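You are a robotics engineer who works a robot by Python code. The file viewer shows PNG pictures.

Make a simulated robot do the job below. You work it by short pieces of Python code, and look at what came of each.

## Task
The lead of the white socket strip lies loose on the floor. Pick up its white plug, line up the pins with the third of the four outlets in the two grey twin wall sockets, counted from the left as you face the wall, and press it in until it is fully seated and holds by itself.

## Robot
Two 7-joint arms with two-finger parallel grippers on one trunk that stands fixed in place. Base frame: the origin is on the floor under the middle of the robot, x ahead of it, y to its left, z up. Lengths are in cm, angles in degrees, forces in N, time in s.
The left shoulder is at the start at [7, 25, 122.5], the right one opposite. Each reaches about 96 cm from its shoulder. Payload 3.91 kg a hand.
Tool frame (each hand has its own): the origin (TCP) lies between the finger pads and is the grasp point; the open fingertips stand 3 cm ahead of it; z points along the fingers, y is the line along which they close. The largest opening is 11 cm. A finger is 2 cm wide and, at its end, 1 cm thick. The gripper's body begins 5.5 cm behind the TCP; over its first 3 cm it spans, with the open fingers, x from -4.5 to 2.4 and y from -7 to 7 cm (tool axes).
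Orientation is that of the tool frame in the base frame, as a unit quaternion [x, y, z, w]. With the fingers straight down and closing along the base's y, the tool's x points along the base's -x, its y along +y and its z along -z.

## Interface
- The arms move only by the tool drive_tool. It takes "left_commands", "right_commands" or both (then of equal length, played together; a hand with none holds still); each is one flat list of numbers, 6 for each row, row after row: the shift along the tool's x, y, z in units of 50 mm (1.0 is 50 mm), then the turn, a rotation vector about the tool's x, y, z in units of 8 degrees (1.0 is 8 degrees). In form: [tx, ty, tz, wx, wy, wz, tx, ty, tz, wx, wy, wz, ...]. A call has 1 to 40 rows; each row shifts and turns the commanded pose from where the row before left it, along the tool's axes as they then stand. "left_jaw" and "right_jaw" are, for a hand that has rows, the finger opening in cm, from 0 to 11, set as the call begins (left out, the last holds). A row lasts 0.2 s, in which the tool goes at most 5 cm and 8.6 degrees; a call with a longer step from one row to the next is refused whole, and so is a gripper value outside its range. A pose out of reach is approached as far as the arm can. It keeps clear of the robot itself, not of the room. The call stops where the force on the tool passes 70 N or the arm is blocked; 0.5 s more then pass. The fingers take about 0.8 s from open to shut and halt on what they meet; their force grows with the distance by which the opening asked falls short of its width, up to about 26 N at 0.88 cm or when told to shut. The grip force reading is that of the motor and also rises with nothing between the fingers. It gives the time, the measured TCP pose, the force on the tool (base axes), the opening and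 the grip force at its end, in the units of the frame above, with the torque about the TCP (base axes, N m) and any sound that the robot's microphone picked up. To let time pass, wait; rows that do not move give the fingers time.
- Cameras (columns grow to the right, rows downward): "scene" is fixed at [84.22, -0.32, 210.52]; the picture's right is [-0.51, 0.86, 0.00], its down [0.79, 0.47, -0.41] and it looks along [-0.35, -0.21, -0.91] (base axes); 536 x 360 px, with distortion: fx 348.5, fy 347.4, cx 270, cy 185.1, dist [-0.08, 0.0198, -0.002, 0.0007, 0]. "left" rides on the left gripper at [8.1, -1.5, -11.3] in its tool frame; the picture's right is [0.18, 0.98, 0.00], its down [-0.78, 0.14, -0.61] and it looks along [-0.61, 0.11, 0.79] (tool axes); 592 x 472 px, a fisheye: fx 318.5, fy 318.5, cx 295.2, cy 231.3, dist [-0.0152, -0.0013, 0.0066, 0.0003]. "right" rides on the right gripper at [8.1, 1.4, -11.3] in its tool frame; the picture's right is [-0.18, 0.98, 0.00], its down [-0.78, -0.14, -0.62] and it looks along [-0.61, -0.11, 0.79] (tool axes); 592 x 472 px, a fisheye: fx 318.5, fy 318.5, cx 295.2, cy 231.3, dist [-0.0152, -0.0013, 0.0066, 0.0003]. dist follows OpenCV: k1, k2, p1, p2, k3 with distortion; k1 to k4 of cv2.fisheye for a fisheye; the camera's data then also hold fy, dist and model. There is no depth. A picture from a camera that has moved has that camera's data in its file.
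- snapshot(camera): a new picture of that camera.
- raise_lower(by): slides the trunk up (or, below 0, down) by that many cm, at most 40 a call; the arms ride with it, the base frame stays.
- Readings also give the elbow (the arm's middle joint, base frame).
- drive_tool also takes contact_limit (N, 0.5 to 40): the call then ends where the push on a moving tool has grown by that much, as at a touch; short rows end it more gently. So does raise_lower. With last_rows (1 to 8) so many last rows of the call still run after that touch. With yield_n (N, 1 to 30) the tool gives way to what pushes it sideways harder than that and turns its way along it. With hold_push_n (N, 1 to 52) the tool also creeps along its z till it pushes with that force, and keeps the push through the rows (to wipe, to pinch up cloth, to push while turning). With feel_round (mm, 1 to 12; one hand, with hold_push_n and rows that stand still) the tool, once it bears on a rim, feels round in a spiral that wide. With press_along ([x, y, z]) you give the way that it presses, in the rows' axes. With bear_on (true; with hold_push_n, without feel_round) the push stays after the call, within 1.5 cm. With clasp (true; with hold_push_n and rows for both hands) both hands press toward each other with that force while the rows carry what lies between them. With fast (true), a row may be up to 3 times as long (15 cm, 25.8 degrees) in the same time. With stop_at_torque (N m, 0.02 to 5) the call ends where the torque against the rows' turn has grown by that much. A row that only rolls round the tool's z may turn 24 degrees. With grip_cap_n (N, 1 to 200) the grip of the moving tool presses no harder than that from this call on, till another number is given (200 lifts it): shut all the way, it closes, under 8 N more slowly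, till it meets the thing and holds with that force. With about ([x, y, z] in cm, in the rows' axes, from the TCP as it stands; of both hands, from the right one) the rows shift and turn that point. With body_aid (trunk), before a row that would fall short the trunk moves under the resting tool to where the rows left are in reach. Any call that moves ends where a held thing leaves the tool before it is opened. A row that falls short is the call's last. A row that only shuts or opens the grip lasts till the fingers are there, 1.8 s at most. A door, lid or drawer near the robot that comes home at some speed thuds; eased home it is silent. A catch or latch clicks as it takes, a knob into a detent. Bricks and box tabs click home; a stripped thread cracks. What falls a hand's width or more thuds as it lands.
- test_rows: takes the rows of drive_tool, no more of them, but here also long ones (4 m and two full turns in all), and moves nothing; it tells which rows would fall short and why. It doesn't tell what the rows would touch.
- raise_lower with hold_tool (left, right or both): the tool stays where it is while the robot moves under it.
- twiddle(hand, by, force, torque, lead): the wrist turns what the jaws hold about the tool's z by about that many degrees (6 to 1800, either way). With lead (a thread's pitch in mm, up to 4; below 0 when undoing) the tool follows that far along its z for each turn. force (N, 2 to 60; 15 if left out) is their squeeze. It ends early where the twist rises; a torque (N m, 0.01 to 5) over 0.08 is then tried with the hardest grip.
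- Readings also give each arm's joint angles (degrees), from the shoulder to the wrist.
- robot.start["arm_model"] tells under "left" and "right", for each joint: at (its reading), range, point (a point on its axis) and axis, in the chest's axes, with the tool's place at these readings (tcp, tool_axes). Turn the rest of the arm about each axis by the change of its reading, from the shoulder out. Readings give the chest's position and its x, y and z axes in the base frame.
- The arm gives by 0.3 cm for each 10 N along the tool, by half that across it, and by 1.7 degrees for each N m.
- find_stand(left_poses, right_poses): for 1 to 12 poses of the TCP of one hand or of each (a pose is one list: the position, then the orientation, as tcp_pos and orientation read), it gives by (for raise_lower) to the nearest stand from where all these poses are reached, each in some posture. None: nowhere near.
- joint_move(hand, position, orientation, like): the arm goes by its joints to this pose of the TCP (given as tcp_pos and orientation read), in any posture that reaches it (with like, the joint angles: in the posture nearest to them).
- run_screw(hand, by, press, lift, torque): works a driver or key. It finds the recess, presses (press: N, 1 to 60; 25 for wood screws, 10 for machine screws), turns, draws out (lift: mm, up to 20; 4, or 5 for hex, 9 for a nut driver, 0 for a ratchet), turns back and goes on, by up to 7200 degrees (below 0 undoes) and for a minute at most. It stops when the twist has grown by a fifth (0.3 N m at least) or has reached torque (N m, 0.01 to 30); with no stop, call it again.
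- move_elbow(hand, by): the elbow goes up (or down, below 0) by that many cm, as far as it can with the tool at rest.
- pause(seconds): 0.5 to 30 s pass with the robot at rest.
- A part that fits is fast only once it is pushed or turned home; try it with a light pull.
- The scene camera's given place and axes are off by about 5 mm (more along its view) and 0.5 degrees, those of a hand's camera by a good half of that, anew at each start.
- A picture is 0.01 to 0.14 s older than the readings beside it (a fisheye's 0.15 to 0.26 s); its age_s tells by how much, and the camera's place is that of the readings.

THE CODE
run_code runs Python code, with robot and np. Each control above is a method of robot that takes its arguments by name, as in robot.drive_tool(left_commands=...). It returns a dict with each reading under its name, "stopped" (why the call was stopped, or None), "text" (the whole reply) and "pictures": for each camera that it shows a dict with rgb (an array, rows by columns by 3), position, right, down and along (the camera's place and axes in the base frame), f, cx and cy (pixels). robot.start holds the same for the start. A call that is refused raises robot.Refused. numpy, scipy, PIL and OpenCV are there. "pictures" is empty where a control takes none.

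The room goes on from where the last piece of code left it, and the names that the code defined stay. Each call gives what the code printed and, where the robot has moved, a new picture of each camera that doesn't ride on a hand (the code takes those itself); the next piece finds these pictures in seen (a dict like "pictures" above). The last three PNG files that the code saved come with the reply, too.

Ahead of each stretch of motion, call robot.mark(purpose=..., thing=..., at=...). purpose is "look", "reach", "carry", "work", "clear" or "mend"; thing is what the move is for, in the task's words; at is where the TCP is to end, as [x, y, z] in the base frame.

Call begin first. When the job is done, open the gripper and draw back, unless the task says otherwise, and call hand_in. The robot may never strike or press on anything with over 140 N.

Request:
begin()

```text
The code runs in /workdir/runs/start0.
clock: 0.0
left_tcp_pos: [41.34, 9.4, 158.17]
left_orientation: [-0.002, 1.0, 0.0, -0.001]
left_contact_force: [-0.1, 0.3, 0.0]
left_torque: [-0.03, 0.0, -0.01]
left_grip_width: 11.01
left_grip_force: 0.0
left_joint angles: [163.7, 14.9, -119.1, 67.5, 156.1, -115.2, 49.0]
left_elbow: [19.05, 33.61, 159.74]
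right_tcp_pos: [37.99, -32.76, 154.47]
right_orientation: [0.0, 1.0, 0.0, -0.001]
right_contact_force: [-0.4, 1.0, -0.8]
right_torque: [-0.03, 0.0, 0.02]
right_grip_width: 10.98
right_grip_force: 0.0
right_joint angles: [1.2, 145.6, 34.9, 83.8, -30.0, 115.2, -153.1]
right_elbow: [7.67, -46.74, 156.25]
trunk travel left (down, up): [-66.0, 28.0]
chest position: [0.22, -0.04, 122.43]
chest axes: [[1.0, 0.0002, -0.0022], [-0.0002, 1.0, 0.0008], [0.0022, -0.0008, 1.0]]
at 0 s; pictures: scene
```

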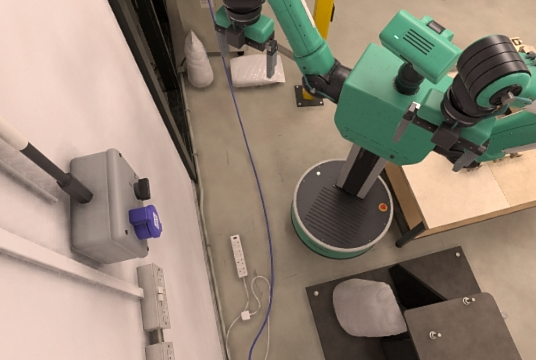

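```python
from PIL import Image
import cv2, json
print(robot.start.keys())
print(robot.start['text'])
print(robot.start['arm_model'])
pics={}
for c in ['scene','left','right']:
    r=robot.snapshot(camera=c)
    p=r['pictures'][c]; pics[c]=p
    print(c,{k:v for k,v in p.items() if k!='rgb'})
    im=Image.fromarray(p['rgb']); im=im.resize((im.width*2,im.height*2),Image.LANCZOS); im.save(c+'.png')
```

```text
dict_keys(['stopped', 'text', 'clock', 'left_tcp_pos', 'left_orientation', 'left_contact_force', 'left_torque', 'left_grip_width', 'left_grip_force', 'left_joint angles', 'left_elbow', 'right_tcp_pos', 'right_orientation', 'right_contact_force', 'right_torque', 'right_grip_width', 'right_grip_force', 'right_joint angles', 'right_elbow', 'trunk travel left (down, up)', 'chest position', 'chest axes', 'pictures', 'arm_model'])
clock: 0.0
left_tcp_pos: [41.34, 9.4, 158.17]
left_orientation: [-0.002, 1.0, 0.0, -0.001]
left_contact_force: [-0.1, 0.3, 0.0]
left_torque: [-0.03, 0.0, -0.01]
left_grip_width: 11.01
left_grip_force: 0.0
left_joint angles: [163.7, 14.9, -119.1, 67.5, 156.1, -115.2, 49.0]
left_elbow: [19.05, 33.61, 159.74]
right_tcp_pos: [37.99, -32.76, 154.47]
right_orientation: [0.0, 1.0, 0.0, -0.001]
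right_contact_force: [-0.4, 1.0, -0.8]
right_torque: [-0.03, 0.0, 0.02]
right_grip_width: 10.98
right_grip_force: 0.0
right_joint angles: [1.2, 145.6, 34.9, 83.8, -30.0, 115.2, -153.1]
right_elbow: [7.67, -46.74, 156.25]
trunk travel left (down, up): [-66.0, 28.0]
chest position: [0.22, -0.04, 122.43]
chest axes: [[1.0, 0.0002, -0.0022], [-0.0002, 1.0, 0.0008], [0.0022, -0.0008, 1.0]]
{'left': {'at': [163.67, 14.91, -119.15, 67.54, 156.1, -115.16, 49.0], 'range': [[-66.0, 170.0], [-23.0, 147.0], [-147.0, 147.0], [2.0, 144.0], [-164.0, 164.0], [-115.0, 115.0], [-172.0, 172.0]], 'point': [[6.72, 17.54, 0.03], [6.72, 25.1, 0.03], [9.96, 28.19, 11.16], [18.57, 33.73, 37.3], [25.69, 26.79, 44.03], [40.61, 9.65, 54.82], [40.64, 9.63, 49.32]], 'axis': [[0.0, -1.0, 0.0008], [-0.9603, 0.0002, 0.2791], [-0.2697, -0.2581, -0.9277], [0.8037, 0.4704, -0.3645], [-0.5932, 0.6813, -0.4289], [-0.7537, -0.6572, -0.0016], [-0.0039, 0.0021, 1.0]], 'slides': [False, False, False, False, False, False, False], 'tcp': [40.69, 9.61, 35.82], 'tool_axes': [[-1.0, -0.0016, -0.0039], [-0.0016, 1.0, -0.0021], [0.0039, -0.0021, -1.0]]}, 'right': {'at': [1.22, 145.61, 34.92, 83.85, -29.95, 115.23, -153.12], 'range': [[-66.0, 170.0], [-23.0, 147.0], [-147.0, 147.0], [2.0, 144.0], [-164.0, 164.0], [-115.0, 115.0], [-172.0, 172.0]], 'point': [[6.72, -17.34, 0.06], [6.72, -24.9, 0.07], [6.49, -31.67, 9.97], [7.57, -46.53, 33.77], [16.89, -42.9, 40.41], [37.15, -32.6, 51.2], [37.17, -32.61, 45.7]], 'axis': [[0.0, -1.0, 0.0008], [-0.9997, 0.0, -0.0236], [-0.0195, -0.5642, 0.8254], [-0.5832, 0.677, 0.449], [0.8053, 0.4094, 0.4287], [-0.4522, 0.8919, -0.0024], [0.0036, -0.0009, -1.0]], 'slides': [False, False, False, False, False, False, False], 'tcp': [37.22, -32.62, 32.2], 'tool_axes': [[-1.0, -0.0001, -0.0036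], [-0.0001, 1.0, -0.0009], [0.0036, -0.0009, -1.0]]}}
scene {'position': array([ 84.22,  -0.32, 210.52]), 'right': array([-0.5114,  0.8593,  0.    ]), 'down': array([ 0.785 ,  0.4672, -0.4067]), 'along': array([-0.3495, -0.208 , -0.9136]), 'f': 348.5, 'cx': 270.0, 'cy': 185.1, 'fy': 347.4, 'dist': array([-0.08  ,  0.0198, -0.002 ,  0.0007,  0.    ]), 'model': 'radial', 'age_s': 0.039}
left {'position': array([ 33.37,   7.89, 169.37]), 'right': array([-1.801e-01,  9.837e-01, -9.000e-04]), 'down': array([0.7757, 0.1425, 0.6148]), 'along': array([ 0.6048,  0.11  , -0.7887]), 'f': 318.5, 'cx': 295.2, 'cy': 231.3, 'fy': 318.5, 'dist': array([-0.0152, -0.0013,  0.0066,  0.0003]), 'model': 'fisheye', 'age_s': 0.208}
right {'position': array([ 29.79, -31.25, 165.7 ]), 'right': array([ 1.768e-01,  9.842e-01, -3.000e-04]), 'down': array([ 0.7764, -0.1393,  0.6147]), 'along': array([ 0.605 , -0.1089, -0.7887]), 'f': 318.5, 'cx': 295.2, 'cy': 231.3, 'fy': 318.5, 'dist': array([-0.0152, -0.0013,  0.0066,  0.0003]), 'model': 'fisheye', 'age_s': 0.235}
at 0 s; pictures: scene.png, left.png, right.png
```

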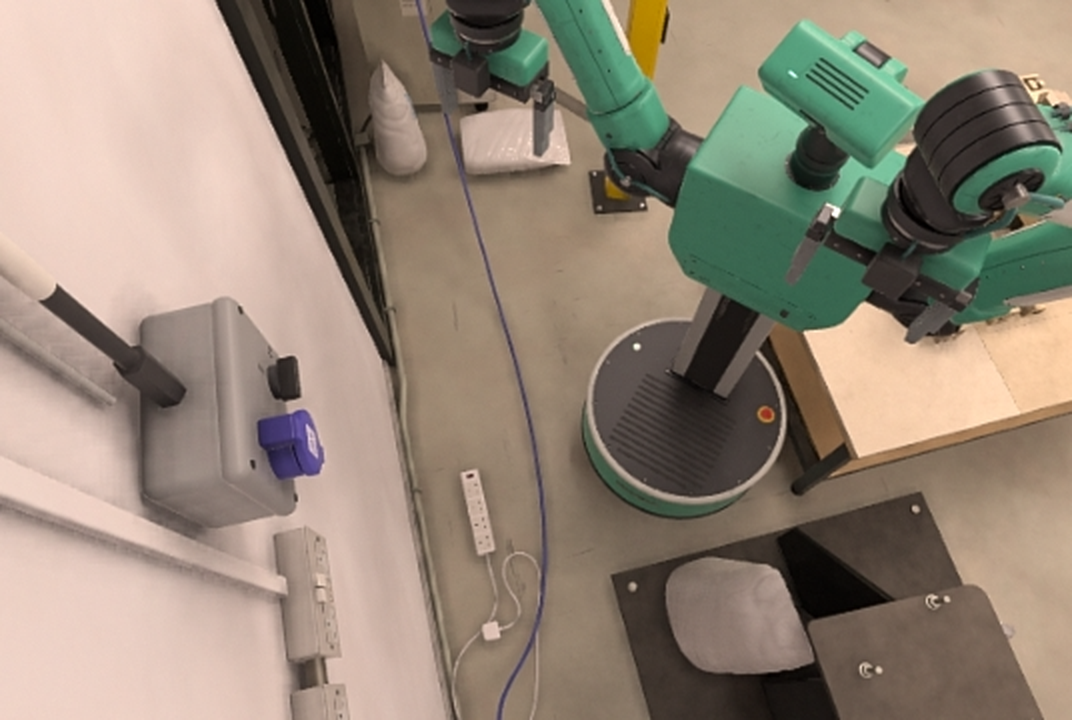

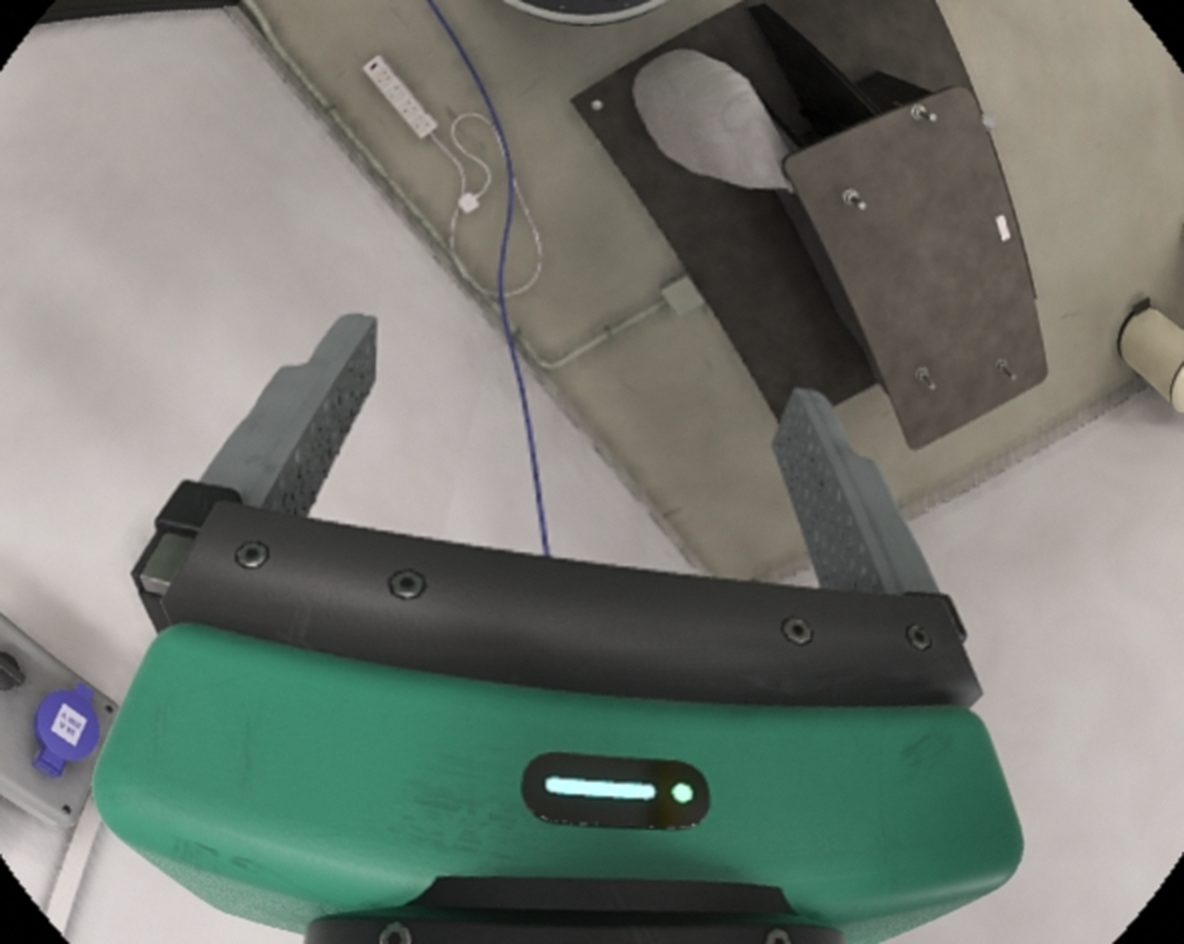

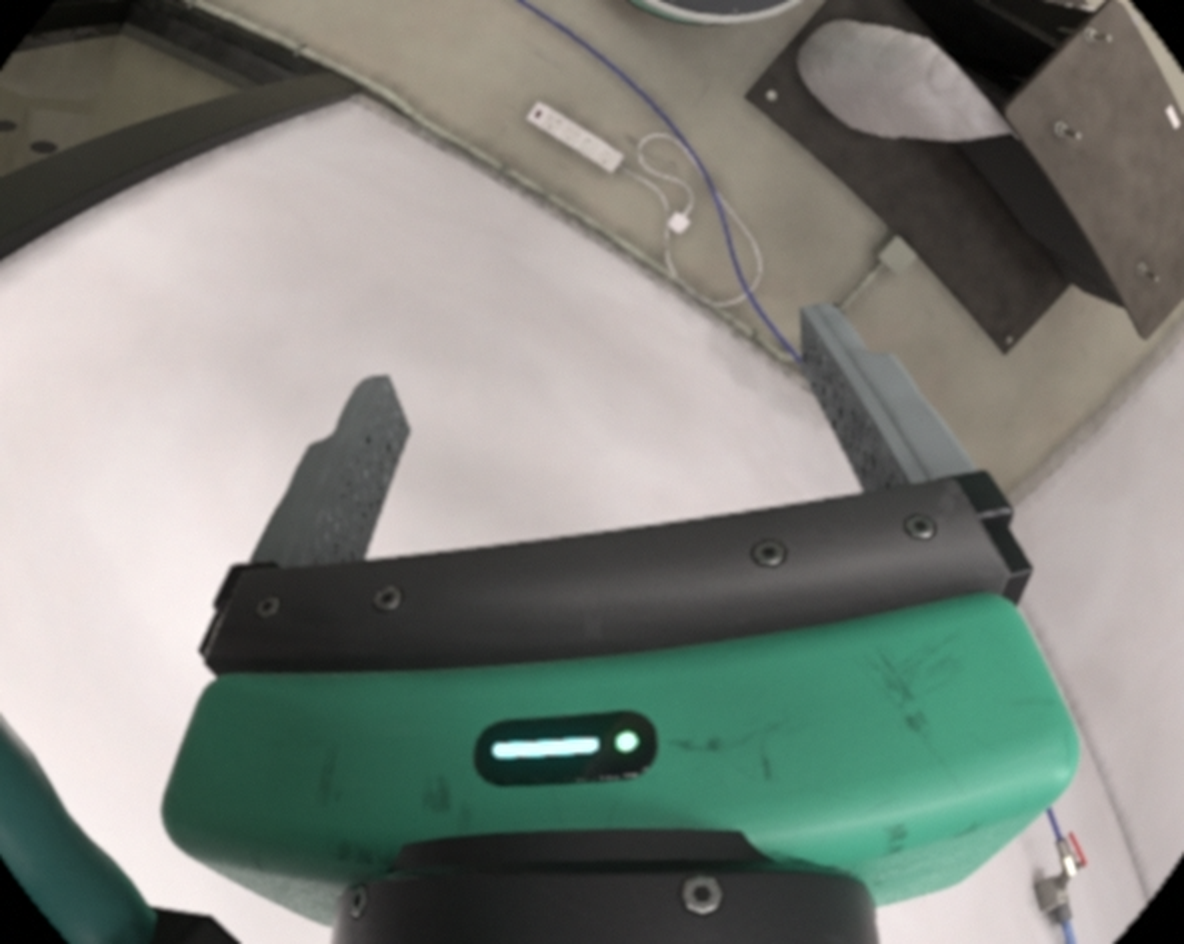

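```python
from scipy.spatial.transform import Rotation as Rot
np.set_printoptions(precision=3,suppress=True)
def Kmat(p): return np.array([[p['f'],0,p['cx']],[0,p['fy'],p['cy']],[0,0,1.]])
def Rc(p): return np.stack([p['right'],p['down'],p['along']],1)
def ray(p,u,v):
    pt=np.array([[[u,v]]],float)
    if p['model']=='fisheye':
        xd=np.array([(u-p['cx'])/p['f'],(v-p['cy'])/p['fy']]); td=np.linalg.norm(xd); t=td; k=p['dist']
        for i in range(30):
            f=t*(1+k[0]*t**2+k[1]*t**4+k[2]*t**6+k[3]*t**8)-td
            t-=f/(1+3*k[0]*t**2+5*k[1]*t**4+7*k[2]*t**6+9*k[3]*t**8)
        d=np.array([*(xd/max(td,1e-9)*np.sin(t)),np.cos(t)])
    else:
        n=cv2.undistortPointsIter(pt,Kmat(p),np.array(p['dist']),None,None,(3,100,1e-9))[0,0]
        d=np.array([n[0],n[1],1.])
    d=Rc(p)@d
    return np.array(p['position'],float),d/np.linalg.norm(d)
def proj(p,X):
    X=np.atleast_2d(np.array(X,float)); c=(X-p['position'])@np.linalg.inv(Rc(p)).T
    if p['model']=='fisheye':
        r=np.linalg.norm(c[:,:2],axis=1); t=np.arctan2(r,c[:,2]); k=p['dist']
        td=t*(1+k[0]*t**2+k[1]*t**4+k[2]*t**6+k[3]*t**8)
        o=c[:,:2]/np.maximum(r,1e-9)[:,None]*td[:,None]*[p['f'],p['fy']]+[p['cx'],p['cy']]
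    else:
        o=cv2.projectPoints(c.reshape(-1,1,3),np.zeros(3),np.zeros(3),Kmat(p),np.array(p['dist']))[0].reshape(-1,2)
    return o if len(o)>1 else o[0]
def onz(p,u,v,z=0):
    o,d=ray(p,u,v); return o+d*(z-o[2])/d[2]
def onplane(p,u,v,P,n):
    o,d=ray(p,u,v); return o+d*((np.array(P)-o)@n)/(d@n)
def tri(obs):
    A=np.zeros((3,3));b=np.zeros(3)
    rs=[ray(*o) for o in obs]
    for o,d in rs:
        M=np.eye(3)-np.outer(d,d);A+=M;b+=M@o
    X=np.linalg.solve(A,b)
    return X,[round(float(np.linalg.norm(np.cross(X-o,d))),2) for o,d in rs]
def crop(p,box,s,name,grid=None,enh=False):
    from PIL import ImageDraw, ImageOps
    im=Image.fromarray(p['rgb']).crop(box)
    if enh: im=ImageOps.autocontrast(im,cutoff=0.3,preserve_tone=True)
    im=im.resize((im.width*s,im.height*s),Image.BICUBIC)
    if grid:
        d=ImageDraw.Draw(im)
        for x in range((box[0]//grid+1)*grid,box[2],grid):
            X=(x-box[0]+.5)*s; d.line([(X,0),(X,8)],fill=(255,0,0)); d.text((X+2,8),str(x),fill=(255,0,0))
        for y in range((box[1]//grid+1)*grid,box[3],grid):
            Y=(y-box[1]+.5)*s; d.line([(0,Y),(8,Y)],fill=(255,0,0)); d.text((10,Y-5),str(y),fill=(255,0,0))
    im.save(name); return im
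S,L,Rr=pics['scene'],pics['left'],pics['right']
print('plug',tri([(S,245,315),(L,234,101),(Rr,339,110.5)]))
print('strip ends',onz(S,234.5,236,3),onz(S,243,276,3))
for uv in [(197,185),(205,260),(222,355)]: print('wallfoot',onz(S,*uv))
for uv in [(128,15),(200,115),(250,170),(350,283)]: print('wallfootL',onz(L,*uv))
for uv in [(180,47),(260,92),(380,175)]: print('wallfootR',onz(Rr,*uv))
print('blue cap',tri([(S,156.5,220),(L,34,361)]))
crop(S,(110,240,200,360),8,'a.png',10)
crop(S,(210,225,300,360),7,'b.png',10)
crop(L,(170,20,290,160),7,'c.png',10)
```

```text
plug (array([ 81.038, -17.509,   0.487]), [1.22, 0.46, 0.87])
strip ends [ 45.467 -48.742   3.   ] [ 63.367 -31.2     3.   ]
wallfoot [ 28.426 -89.919   0.   ]
wallfoot [ 66.849 -56.619   0.   ]
wallfoot [106.039 -18.267   0.   ]
wallfootL [ 34.897 -83.064  -0.   ]
wallfootL [ 91.738 -35.718  -0.   ]
wallfootL [122.503  -3.368   0.   ]
wallfootL [206.328  83.379   0.   ]
wallfootR [ 28.159 -91.192   0.   ]
wallfootR [ 63.285 -55.906   0.   ]
wallfootR [123.803   3.386   0.   ]
blue cap (array([ 78.261, -26.37 , 154.412]), [0.01, 0.01])
at 0 s; pictures: a.png, b.png, c.png
```

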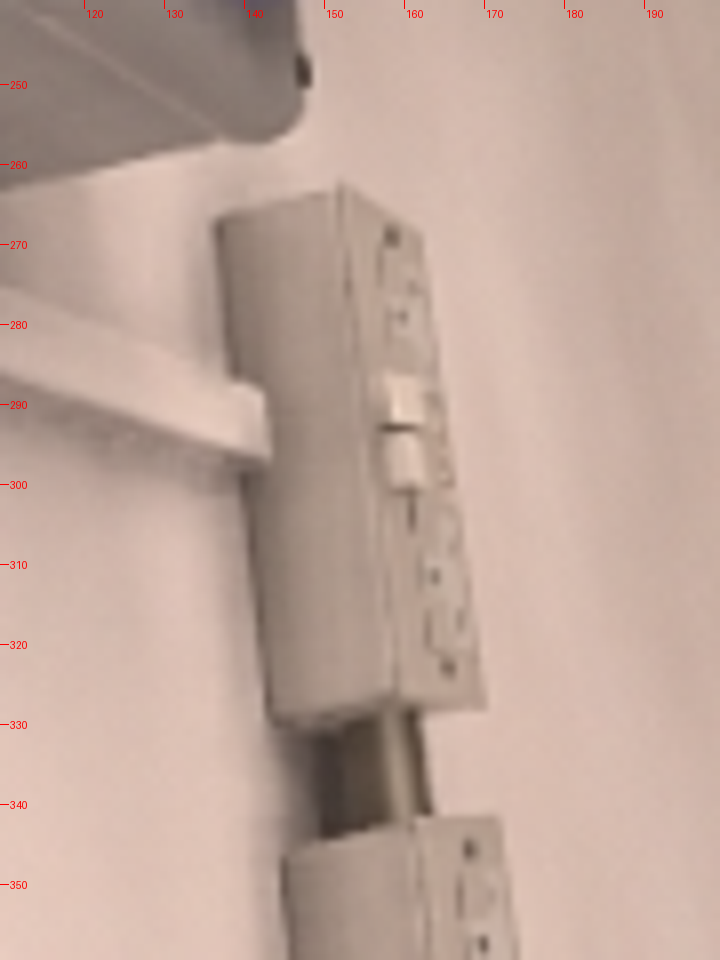

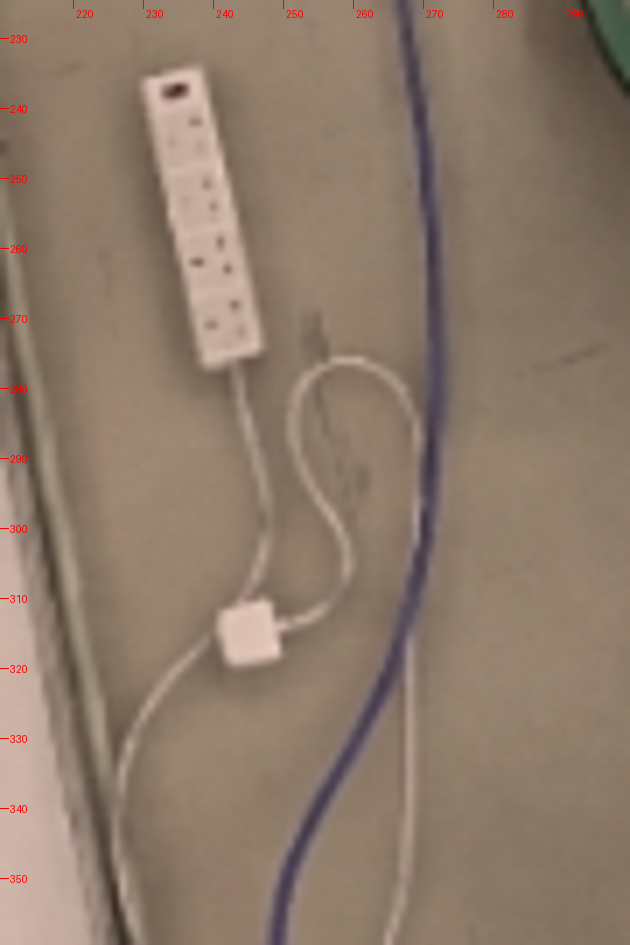

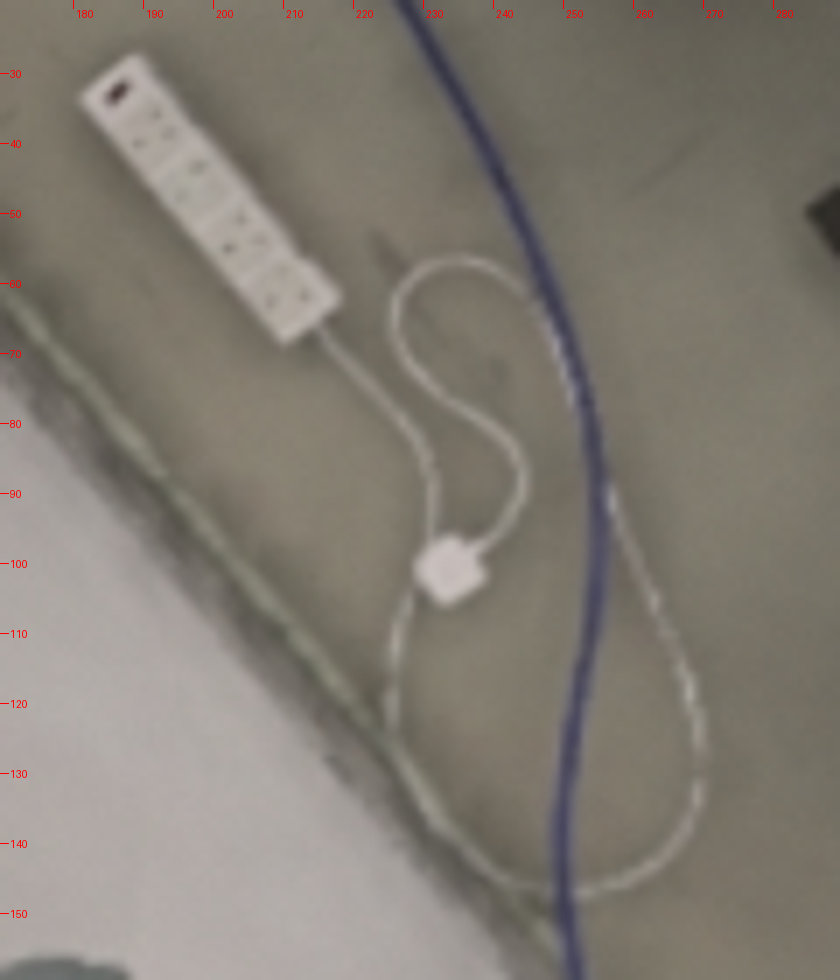

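```python
def ortho(p,x0,x1,y0,y1,z,s):
    # top view: image up = +x, image left = +y
    xs=np.arange(x1,x0,-1/s); ys=np.arange(y1,y0,-1/s)
    XX,YY=np.meshgrid(xs,ys,indexing='ij')
    P=np.stack([XX.ravel(),YY.ravel(),np.full(XX.size,z)],1)
    uv=proj(p,P).reshape(len(xs),len(ys),2).astype(np.float32)
    return cv2.remap(p['rgb'],uv[...,0],uv[...,1],cv2.INTER_CUBIC)
ims=[ortho(p,30,140,-60,20,0.5,6) for p in (S,L,Rr)]
Image.fromarray(np.hstack(ims)).save('a.png')
print('plug z3.5',onz(S,245,314.7,3.5),onz(L,233.9,101,3.5),onz(Rr,339,110.5,3.5))
print('ped corner',tri([(S,404,311),(L,392,80),(Rr,503,55)]))
print('ped bolt',tri([(S,432.5,335),(L,425.5,99),(Rr,531,65)]))
print('plate corner',tri([(S,305.5,287.5),(L,285,50),(Rr,372.5,48)]))
print('plate bolt',tri([(S,316,293),(L,298,52),(Rr,385.3,47.5)]))
print('table leg',onz(S,399,245,0), [onz(S,426,229,z) for z in (40,50,60,75)], [onz(S,535,207,z) for z in (40,50,60,75)])
# socket box: top front edge 14.6 long
for z in (126,130,132,134,138):
    a=onz(S,152,262.5,z);b=onz(S,159.3,328,z);c=onz(S,136.5,266.5,z);d=onz(S,143.5,330,z)
    print(z,a,b,np.linalg.norm(a-b),c,d,np.linalg.norm(c-d))
crop(S,(0,100,200,360),4,'b.png',20)
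```

```text
plug z3.5 [ 81.249 -18.514   3.5  ] [ 80.336 -16.679   3.5  ] [ 79.629 -17.042   3.5  ]
ped corner (array([45.95 , 44.926, 55.686]), [1.19, 0.71, 0.95])
ped bolt (array([49.1  , 59.271, 56.467]), [1.35, 0.94, 0.92])
plate corner (array([49.273,  4.794, -2.035]), [1.2, 0.63, 0.83])
plate bolt (array([49.19 , 11.52 , -0.969]), [1.06, 0.62, 0.59])
table leg [-2.107 41.592  0.   ] [array([-0.682, 42.633, 40.   ]), array([ 4.297, 40.114, 50.   ]), array([ 9.276, 37.595, 60.   ]), array([16.745, 33.816, 75.   ])] [array([-43.086,  91.193,  40.   ]), array([-35.62 ,  85.826,  50.   ]), array([-28.154,  80.459,  60.   ]), array([-16.956,  72.409,  75.   ])]
126 [ 84.553 -33.73  126.   ] [ 95.745 -22.955 126.   ] 15.535492776558527 [ 87.353 -36.404 126.   ] [ 98.039 -25.804 126.   ] 15.051626066273394
130 [ 84.537 -32.149 130.   ] [ 95.199 -21.884 130.   ] 14.800258854336162 [ 87.204 -34.696 130.   ] [ 97.385 -24.598 130.   ] 14.339291657079203
132 [ 84.529 -31.358 132.   ] [ 94.927 -21.348 132.   ] 14.432641893224984 [ 87.13  -33.842 132.   ] [ 97.058 -23.995 132.   ] 13.983124452482093
134 [ 84.521 -30.567 134.   ] [ 94.654 -20.813 134.   ] 14.0650249321138 [ 87.056 -32.988 134.   ] [ 96.731 -23.392 134.   ] 13.626957247885
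138 [ 84.505 -28.986 138.   ] [ 94.108 -19.741 138.   ] 13.329791009891437 [ 86.908 -31.281 138.   ] [ 96.077 -22.186 138.   ] 12.9146228386908
at 0 s; pictures: a.png, b.png
```

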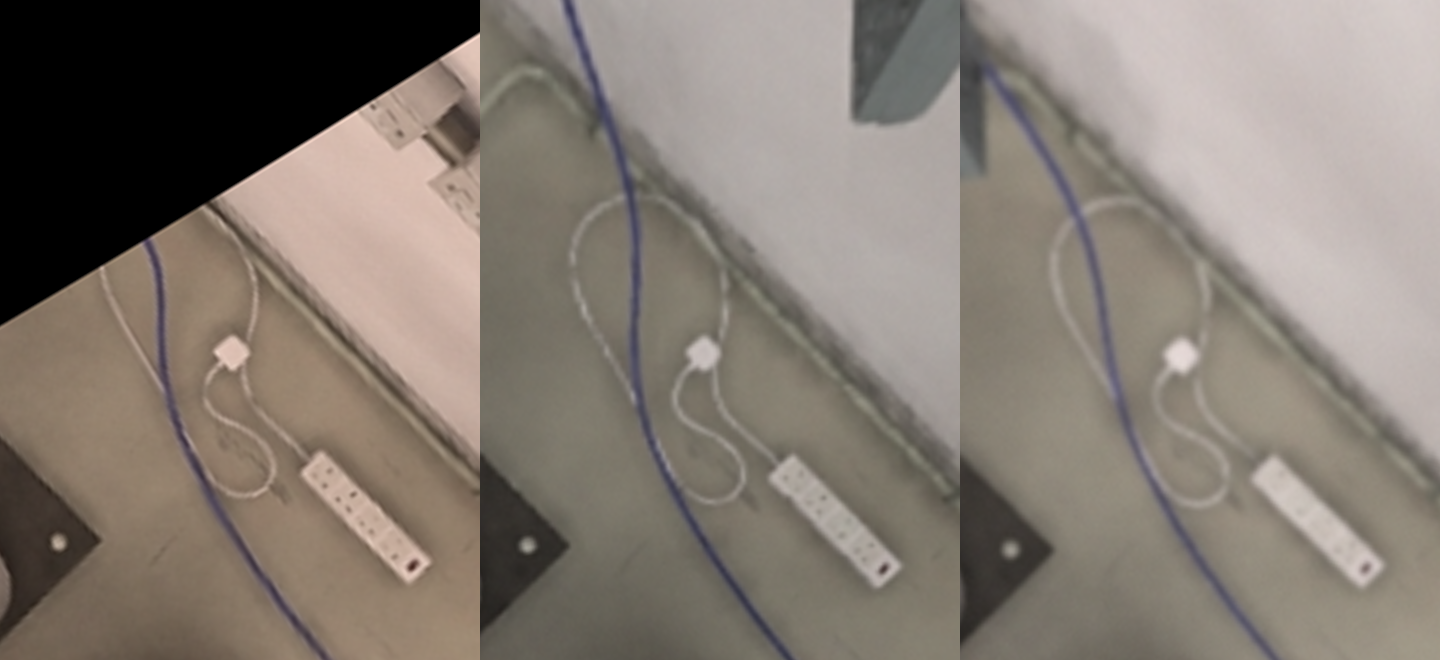

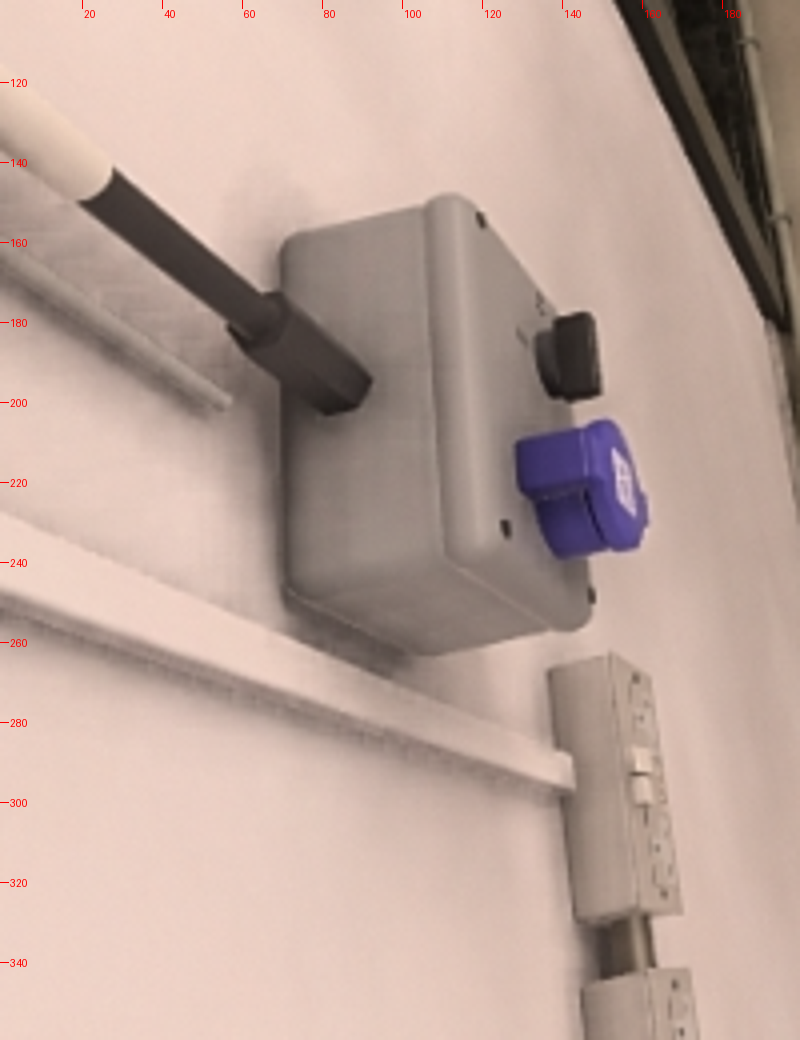

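```python
from scipy.optimize import least_squares
AM=robot.start['arm_model']
def fk(q,hand='right',chest=np.array([0.22,-0.04,122.43])):
    m=AM[hand]; pts=[np.array(p,float) for p in m['point']]+[np.array(m['tcp'],float)]
    axs=[np.array(a,float)/np.linalg.norm(a) for a in m['axis']]; T=np.array(m['tool_axes'],float).T
    for i in range(7):
        R=Rot.from_rotvec(axs[i]*np.radians(q[i]-m['at'][i])).as_matrix()
        for j in range(i+1,8): pts[j]=pts[i]+R@(pts[j]-pts[i])
        for j in range(i+1,7): axs[j]=R@axs[j]
        T=R@T
    return np.array(pts)+chest,T
q0=np.array(AM['right']['at'])
for e in (2,10,20,30):
    q=q0.copy();q[3]=e;P,_=fk(q);print(e,np.linalg.norm(P[5]-P[1]))
def unit(v): v=np.array(v,float); return v/np.linalg.norm(v)
def frame(z,x):
    z=unit(z); x=np.array(x,float); x=unit(x-z*(x@z)); return np.stack([x,np.cross(z,x),z],1)
def quat(R): return Rot.from_matrix(R).as_quat().tolist()
cord=unit([-0.64,0.77,0]); side=unit([0.77,0.64,0]); plug=np.array([80.4,-17.4,3.3])
for sgn in (1,-1):
  for a,b in [(0,0),(13,0),(13,5),(13,10),(25,0),(25,5),(0,15),(35,0)]:
    z=-unit(np.array([0,0,1.])+np.tan(np.radians(a))*cord-np.tan(np.radians(b))*side)
    R=frame(z,sgn*cord); p=plug-2.2*z
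    r=robot.find_stand(right_poses=[list(p)+quat(R)])
    print(sgn,a,b,np.linalg.norm(p-19*z-np.array([6.94,-24.94,56.5])).round(1),r['text'])
nw=unit([0.692,-0.722,0]); sock=np.array([92.4,-24.2,126.5])
for sgn in (1,-1):
    R=frame(nw,[0,0,-sgn]); print(robot.find_stand(right_poses=[list(sock-3.3*nw)+quat(R),list(sock-15*nw)+quat(R)])['text'])
```

```text
2 77.05913317659265
10 77.0570573822764
20 76.52751538300431
30 75.41646423325237
1 0 0 80.5 by: None
1 13 0 78.4 by: None
1 13 5 77.0 by: None
1 13 10 75.8 by: None
1 25 0 77.1 by: None
1 25 5 75.9 by: None
1 0 15 76.7 by: None
1 35 0 76.7 by: None
-1 0 0 80.5 by: None
-1 13 0 78.4 by: None
-1 13 5 77.0 by: None
-1 13 10 75.8 by: None
-1 25 0 77.1 by: None
-1 25 5 75.9 by: None
-1 0 15 76.7 by: None
-1 35 0 76.7 by: None
by: 0.0
by: 0.0
at 0 s; pictures: scene
```

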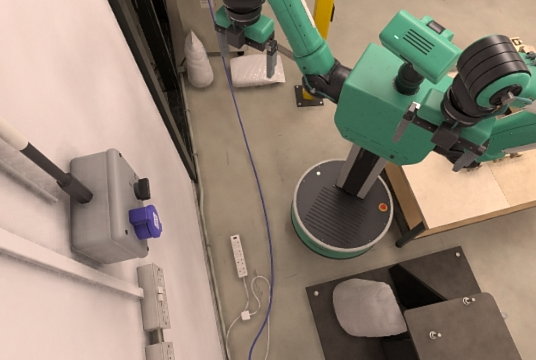

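```python
for sgn in (1,-1):
  for a,b in [(13,0),(13,5),(13,10),(13,15),(13,20),(13,30),(25,5),(25,15),(30,30)]:
    z=-unit(np.array([0,0,1.])+np.tan(np.radians(a))*cord-np.tan(np.radians(b))*side)
    R=frame(z,sgn*cord); p=plug-2.2*z
    out=[robot.find_stand(right_poses=[list(p+[0,0,dz])+quat(R)])['text'] for dz in (0,66)]
    print(sgn,a,b,np.linalg.norm(p-19*z-np.array([6.94,-24.94,56.5])).round(1),out)
```

```text
1 13 0 78.4 ['by: None', 'by: -30.0']
1 13 5 77.0 ['by: None', 'by: -30.0']
1 13 10 75.8 ['by: None', 'by: -30.0']
1 13 15 74.6 ['by: None', 'by: -30.0']
1 13 20 73.6 ['by: None', 'by: -30.0']
1 13 30 72.1 ['by: None', 'by: -30.0']
1 25 5 75.9 ['by: None', 'by: -30.0']
1 25 15 73.6 ['by: None', 'by: -30.0']
1 30 30 71.0 ['by: None', 'by: -30.0']
-1 13 0 78.4 ['by: None', 'by: -30.0']
-1 13 5 77.0 ['by: None', 'by: -30.0']
-1 13 10 75.8 ['by: None', 'by: -30.0']
-1 13 15 74.6 ['by: None', 'by: -30.0']
-1 13 20 73.6 ['by: None', 'by: -30.0']
-1 13 30 72.1 ['by: None', 'by: -30.0']
-1 25 5 75.9 ['by: None', 'by: -30.0']
-1 25 15 73.6 ['by: None', 'by: -30.0']
-1 30 30 71.0 ['by: None', 'by: -30.0']
at 0 s; pictures: scene
```

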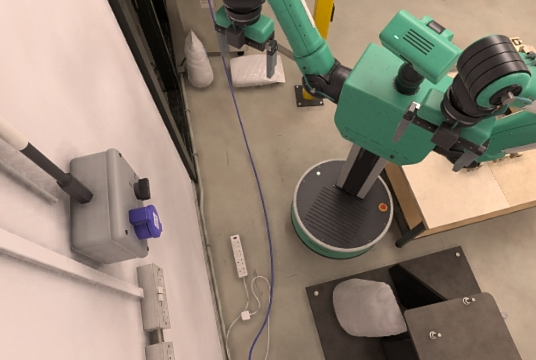

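```python
from scipy.spatial.transform import Slerp
st=robot.start
def pose(r,h='right'): return np.array(r[h+'_tcp_pos'],float),Rot.from_quat(r[h+'_orientation']).as_matrix()
def rows_from(poses):
    out=[]
    for (p0,R0),(p1,R1) in zip(poses[:-1],poses[1:]):
        out+=list(R0.T@(p1-p0)/5)+list(np.degrees(Rot.from_matrix(R0.T@R1).as_rotvec())/8)
    return [float(x) for x in out]
def line(A,B,step=4.5,astep=7.5,n=None):
    (p0,R0),(p1,R1)=A,B; rv=Rot.from_matrix(R0.T@R1).as_rotvec()
    if n is None: n=max(1,int(np.ceil(max(np.linalg.norm(p1-p0)/step,np.degrees(np.linalg.norm(rv))/astep))))
    return [(p0+(p1-p0)*t,R0@Rot.from_rotvec(rv*t).as_matrix()) for t in np.linspace(0,1,n+1)]
A=pose(st)
for sgn in (1,-1):
  for a,b in [(13,0),(13,5),(13,10),(13,15)]:
    z=-unit(np.array([0,0,1.])+np.tan(np.radians(a))*cord-np.tan(np.radians(b))*side)
    R=frame(z,sgn*cord); p=plug-2.2*z+[0,0,66]
    r=robot.test_rows(right_commands=rows_from(line(A,(p,R))))
    print(sgn,a,b,r['text'])
print(r.keys())
```

```text
1 13 0 right hand would fall short: row 14, 15, 16, 17, 18, 19, 20, 21 (row 14: joint 1, 2 at its end (1 is at the shoulder); short by 2.6 cm and 1.0 degrees; the last pose is in reach with the trunk moved by -5.0 cm; with body_aid the robot looks for a place from which the rows are in reach)
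1 13 5 right hand would fall short: row 14, 15, 16, 17, 18, 19, 20, 21 (row 14: joint 1, 2 at its end (1 is at the shoulder); short by 1.2 cm and 1.0 degrees; another posture of the arm reaches the last pose; with body_aid the robot looks for a place from which the rows are in reach)
1 13 10 right hand would fall short: row 15, 16, 17, 18, 19, 20, 21 (row 15: joint 1, 2 at its end (1 is at the shoulder); short by 4.3 cm and 2.0 degrees; another posture of the arm reaches the last pose; with body_aid the robot looks for a place from which the rows are in reach)
1 13 15 right hand would fall short: row 15, 16, 17, 18, 19, 20, 21 (row 15: joint 1, 2 at its end (1 is at the shoulder); short by 3.0 cm and 2.0 degrees; another posture of the arm reaches the last pose; with body_aid the robot looks for a place from which the rows are in reach)
-1 13 0 right hand would fall short: row 9, 10, 11, 12, 13, 14, 15, 16, 17, 18, 19, 20, 21 (row 9: joint 1, 7 at its end (1 is at the shoulder); short by 4.6 cm and 7.0 degrees; the last pose is in reach with the trunk moved by -5.0 cm; with body_aid the robot looks for a place from which the rows are in reach)
-1 13 5 right hand would fall short: row 9, 10, 11, 12, 13, 14, 15, 16, 17, 18, 19, 20, 21 (row 9: joint 1, 7 at its end (1 is at the shoulder); short by 4.3 cm and 6.0 degrees; another posture of the arm reaches the last pose; with body_aid the robot looks for a place from which the rows are in reach)
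-1 13 10 right hand would fall short: row 9, 10, 11, 12, 13, 14, 15, 16, 17, 18, 19, 20, 21 (row 9: joint 1, 7 at its end (1 is at the shoulder); short by 3.8 cm and 5.0 degrees; another posture of the arm reaches the last pose; with body_aid the robot looks for a place from which the rows are in reach)
-1 13 15 right hand would fall short: row 9, 10, 11, 12, 13, 14, 15, 16, 17, 18, 19, 20, 21 (row 9: joint 1, 7 at its end (1 is at the shoulder); short by 3.3 cm and 5.0 degrees; another posture of the arm reaches the last pose; with body_aid the robot looks for a place from which the rows are in reach)
dict_keys(['stopped', 'text', 'right hand would fall short', 'pictures'])
at 0 s; pictures: scene
```

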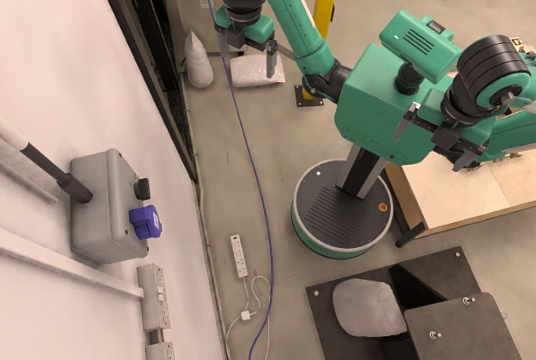

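```python
rng=np.array(AM['right']['range'])
def ik(p,R,qi,chest=np.array([0.22,-0.04,122.43]),w=0.002,hand='right',qref=None):
    qref=np.array(qi if qref is None else qref,float)
    def f(q):
        P,T=fk(q,hand,chest)
        return np.r_[P[7]-p,Rot.from_matrix(R.T@T).as_rotvec()*30,w*(q-qref)]
    s=least_squares(f,np.clip(qi,rng[:,0]+.01,rng[:,1]-.01),bounds=(rng[:,0],rng[:,1]))
    return s.x,np.linalg.norm(s.fun[:6])
W0=np.array([87.2,-34.3,0]); dwall=lambda P:-(np.array(P)-W0)@nw
z=-unit(np.array([0,0,1.])+np.tan(np.radians(13))*cord-np.tan(np.radians(10))*side)
for sgn in (1,-1):
    R=frame(z,sgn*cord)
    for nm,p,RR in [('grasp',plug-2.2*z+[0,0,66],R),('pre',plug-17*z+[0,0,66],R),('sock',sock-3.3*nw,frame(nw,[0,0,-sgn])),('presock',sock-18*nw,frame(nw,[0,0,-sgn]))]:
        for qi in ([55,10,35,30,-30,60,-100],[55,10,-35,30,30,60,100],[55,10,0,30,0,60,0],[55,10,0,30,0,-60,0]):
            q,e=ik(p,RR,qi); print(sgn,nm,q.round(0),round(e,2),fk(q)[0][3].round(0))
```

```text
1 grasp [  73.  -17.  131.   27.   51.   39. -132.] 0.0 [ 44. -15. 110.]
1 grasp [ 56.   4. -54.  27.  37. -60.  74.] 0.0 [ 41. -26. 101.]
1 grasp [ 51.  -8.   6.  27. -16. -63.  58.] 0.0 [ 39. -19.  99.]
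1 grasp [ 51.  -7.   2.  27. -12. -63.  59.] 0.0 [ 39. -20.  99.]
1 pre [  97.  -23.  147.   57.   50.   38. -146.] 2.81 [ 44. -10. 125.]
1 pre [ 64.  21. -72.  65.  52. -77.  94.] 0.0 [ 41. -38. 107.]
1 pre [ 45. -23.  23.  65. -34. -86.  42.] 0.0 [ 34. -10.  98.]
1 pre [ 42. -14.   6.  65. -19. -91.  51.] 0.0 [ 35. -16.  95.]
1 sock [ 93. -15.  78.   2.  14.  63. -94.] 4.29 [ 46. -17. 125.]
1 sock [ 82.   6. -60.  47. -25. -82.  75.] 0.0 [ 47. -27. 118.]
1 sock [  71.  -23.   21.   47.   81.   52. -122.] 0.0 [ 43. -10. 113.]
1 sock [ 73.  -3. -28.  47. -53. -73.  64.] 0.0 [ 46. -22. 112.]
1 presock [  58.  -23.  -10.   68.  100.   73. -131.] 0.0 [ 39.  -9. 105.]
1 presock [  73.    1.  -54.   68.  -36. -100.   65.] 0.0 [ 46. -24. 112.]
1 presock [  58.  -23.  -10.   68.  100.   73. -131.] 0.0 [ 39.  -9. 105.]
1 presock [ 63. -10. -31.  68. -59. -88.  54.] 0.0 [ 43. -17. 106.]
-1 grasp [  53.  -14.   35.   27.  -40.  -60. -129.] 0.0 [ 39. -16. 100.]
-1 grasp [ 54. -15.  40.  27. 135.  59.  50.] 0.0 [ 39. -16. 101.]
-1 grasp [  64.    6.  -89.   27. -113.   54.   80.] 0.0 [ 43. -27. 105.]
-1 grasp [  52.   -1.  -25.   27.   11.  -63. -113.] 0.0 [ 40. -23.  99.]
-1 pre [  45.  -23.   23.   65.  -34.  -86. -138.] 0.0 [ 34. -10.  98.]
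-1 pre [ 45. -23.  23.  65. 146.  86.  42.] 0.0 [ 34. -10.  98.]
-1 pre [  61.   20.  -66.   65. -132.   80.   92.] 0.0 [ 41. -37. 105.]
-1 pre [  50.   12.  -40.   65.   26.  -89. -100.] 0.0 [ 38. -32.  98.]
-1 sock [  70.  -20.   13.   47.  -92.  -56. -122.] 0.0 [ 43. -12. 112.]
-1 sock [ 70. -19.  10.  47.  92.  57.  58.] 0.0 [ 43. -13. 111.]
-1 sock [ 71. -23.  21.  47.  81.  52.  58.] 0.0 [ 43. -10. 113.]
-1 sock [  80.    5.  -55.   47.  -28.  -81. -107.] 0.0 [ 47. -27. 117.]
-1 presock [  58.  -23.  -10.   68.  -80.  -73. -131.] 0.0 [ 39.  -9. 105.]
-1 presock [ 58. -23. -10.  68. 100.  73.  49.] 0.0 [ 39.  -9. 105.]
-1 presock [ 58. -23. -10.  68. 100.  73.  49.] 0.0 [ 39.  -9. 105.]
-1 presock [  80.    5.  -67.   68.  -22. -104. -107.] 0.0 [ 46. -27. 117.]
at 0 s; pictures: none, as the robot has not moved
```

```python
Rg=frame(z,-cord)
ppre=plug-2.2*z+np.array([-3,0,13])+[0,0,66]
for qi in ([55,10,-45,50,30,-75,-100],[60,15,-65,50,40,-75,-100],[55,0,-20,50,10,-75,-100],[55,10,-45,50,-150,75,80]):
    qp,e=ik(ppre,Rg,qi); print(qp.round(0),e,ppre)
    for t in np.linspace(0,1,11):
        P,T=fk(q0+(qp-q0)*t); cam=P[7]+T@[11,1.4,-11.3]; tip=P[7]+3*T[:,2]
        print('  ',round(t,1),P[7].round(0),T[:,2].round(2),'wall tip/wrist/elb/cam',[round(dwall(x)) for x in (tip,P[5],P[3],cam)],'offline',round(np.linalg.norm(np.cross(P[7]-A[0],unit(ppre-A[0])))))
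```

```text
[ 53.  14. -46.  61.  32. -85. -99.] 0.00023821079137775804 [ 76.802 -17.263  84.413]
   0.0 [ 37. -33. 155.] [ 0. -0. -1.] wall tip/wrist/elb/cam [36, 36, 46, 44] offline 0
   0.1 [ 42. -40. 155.] [ 0.32  0.45 -0.84] wall tip/wrist/elb/cam [28, 26, 42, 36] offline 8
   0.2 [ 46. -49. 155.] [ 0.59  0.68 -0.43] wall tip/wrist/elb/cam [18, 16, 39, 28] offline 18
   0.3 [ 51. -59. 153.] [0.78 0.63 0.02] wall tip/wrist/elb/cam [7, 9, 36, 19] offline 30
   0.4 [ 57. -70. 147.] [0.88 0.34 0.32] wall tip/wrist/elb/cam [-6, 2, 33, 8] offline 41
   0.5 [ 63. -77. 135.] [ 0.93 -0.02  0.37] wall tip/wrist/elb/cam [-16, -1, 30, -1] offline 50
   0.6 [ 70. -77. 120.] [ 0.94 -0.29  0.16] wall tip/wrist/elb/cam [-22, -3, 29, -9] offline 53
   0.7 [ 77. -69. 104.] [ 0.91 -0.37 -0.19] wall tip/wrist/elb/cam [-21, -1, 28, -12] offline 48
   0.8 [ 81. -54.  92.] [ 0.79 -0.28 -0.54] wall tip/wrist/elb/cam [-12, 4, 29, -9] offline 36
   0.9 [ 81. -36.  86.] [ 0.56 -0.14 -0.81] wall tip/wrist/elb/cam [2, 13, 31, -1] offline 19
   1.0 [ 77. -17.  84.] [ 0.27 -0.06 -0.96] wall tip/wrist/elb/cam [19, 24, 34, 12] offline 0
[ 59.  19. -61.  61.  44. -80. -92.] 0.0002485611086618101 [ 76.802 -17.263  84.413]
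   0.0 [ 37. -33. 155.] [ 0. -0. -1.] wall tip/wrist/elb/cam [36, 36, 46, 44] offline 0
   0.1 [ 42. -40. 155.] [ 0.3   0.45 -0.84] wall tip/wrist/elb/cam [28, 25, 43, 36] offline 8
   0.2 [ 46. -49. 155.] [ 0.57  0.69 -0.44] wall tip/wrist/elb/cam [18, 16, 39, 28] offline 18
   0.3 [ 51. -59. 153.] [0.77 0.64 0.  ] wall tip/wrist/elb/cam [7, 8, 36, 18] offline 29
   0.4 [ 57. -69. 145.] [0.88 0.37 0.3 ] wall tip/wrist/elb/cam [-5, 2, 33, 8] offline 41
   0.5 [ 64. -76. 133.] [0.94 0.03 0.33] wall tip/wrist/elb/cam [-15, -2, 30, -2] offline 49
   0.6 [ 71. -75. 119.] [ 0.97 -0.21  0.12] wall tip/wrist/elb/cam [-21, -3, 28, -10] offline 52
   0.7 [ 78. -66. 104.] [ 0.94 -0.27 -0.22] wall tip/wrist/elb/cam [-19, -1, 27, -12] offline 46
   0.8 [ 82. -51.  92.] [ 0.81 -0.19 -0.56] wall tip/wrist/elb/cam [-11, 5, 27, -9] offline 34
   0.9 [ 82. -34.  86.] [ 0.57 -0.07 -0.82] wall tip/wrist/elb/cam [3, 13, 28, 0] offline 17
   1.0 [ 77. -17.  84.] [ 0.27 -0.06 -0.96] wall tip/wrist/elb/cam [19, 24, 31, 12] offline 0
[  46.    5.  -25.   61.   13.  -89. -110.] 0.0003005596923024598 [ 76.802 -17.263  84.413]
   0.0 [ 37. -33. 155.] [ 0. -0. -1.] wall tip/wrist/elb/cam [36, 36, 46, 44] offline 0
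   0.1 [ 42. -40. 155.] [ 0.34  0.44 -0.83] wall tip/wrist/elb/cam [28, 26, 42, 36] offline 8
   0.2 [ 47. -49. 156.] [ 0.62  0.67 -0.42] wall tip/wrist/elb/cam [18, 17, 38, 28] offline 18
   0.3 [ 51. -60. 154.] [0.8  0.6  0.05] wall tip/wrist/elb/cam [6, 9, 35, 19] offline 30
   0.4 [ 56. -71. 148.] [0.88 0.3  0.38] wall tip/wrist/elb/cam [-6, 3, 32, 9] offline 42
   0.5 [ 62. -79. 136.] [ 0.9  -0.09  0.43] wall tip/wrist/elb/cam [-16, -1, 30, 0] offline 52
   0.6 [ 68. -80. 121.] [ 0.89 -0.4   0.23] wall tip/wrist/elb/cam [-22, -3, 29, -7] offline 56
   0.7 [ 75. -72. 105.] [ 0.85 -0.51 -0.14] wall tip/wrist/elb/cam [-22, -1, 30, -11] offline 51
   0.8 [ 80. -57.  92.] [ 0.75 -0.42 -0.52] wall tip/wrist/elb/cam [-14, 4, 32, -9] offline 39
   0.9 [ 81. -38.  85.] [ 0.55 -0.22 -0.8 ] wall tip/wrist/elb/cam [0, 12, 35, -1] offline 21
   1.0 [ 77. -17.  84.] [ 0.27 -0.06 -0.96] wall tip/wrist/elb/cam [19, 24, 40, 12] offline 0
[  53.   14.  -46.   61. -148.   85.   81.] 0.00023802968236250342 [ 76.802 -17.263  84.413]
   0.0 [ 37. -33. 155.] [ 0. -0. -1.] wall tip/wrist/elb/cam [36, 36, 46, 44] offline 0
   0.1 [ 39. -46. 152.] [ 0.15  0.09 -0.98] wall tip/wrist/elb/cam [25, 26, 42, 36] offline 14
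   0.2 [ 40. -59. 145.] [ 0.24  0.15 -0.96] wall tip/wrist/elb/cam [15, 16, 39, 25] offline 27
   0.3 [ 41. -68. 135.] [ 0.27  0.18 -0.95] wall tip/wrist/elb/cam [7, 9, 36, 13] offline 38
   0.4 [ 45. -72. 123.] [ 0.25  0.21 -0.94] wall tip/wrist/elb/cam [2, 2, 33, 2] offline 46
   0.5 [ 49. -72. 110.] [ 0.2   0.23 -0.95] wall tip/wrist/elb/cam [-1, -1, 30, -6] offline 48
   0.6 [ 55. -67.  98.] [ 0.14  0.23 -0.96] wall tip/wrist/elb/cam [-1, -3, 29, -11] offline 46
   0.7 [ 61. -58.  89.] [ 0.08  0.19 -0.98] wall tip/wrist/elb/cam [1, -1, 28, -10] offline 40
   0.8 [ 67. -46.  84.] [ 0.07  0.12 -0.99] wall tip/wrist/elb/cam [5, 4, 29, -6] offline 29
   0.9 [ 73. -32.  82.] [ 0.13  0.02 -0.99] wall tip/wrist/elb/cam [11, 13, 31, 1] offline 16
   1.0 [ 77. -17.  84.] [ 0.27 -0.06 -0.96] wall tip/wrist/elb/cam [19, 24, 34, 12] offline 0
at 0 s; pictures: none, as the robot has not moved
```

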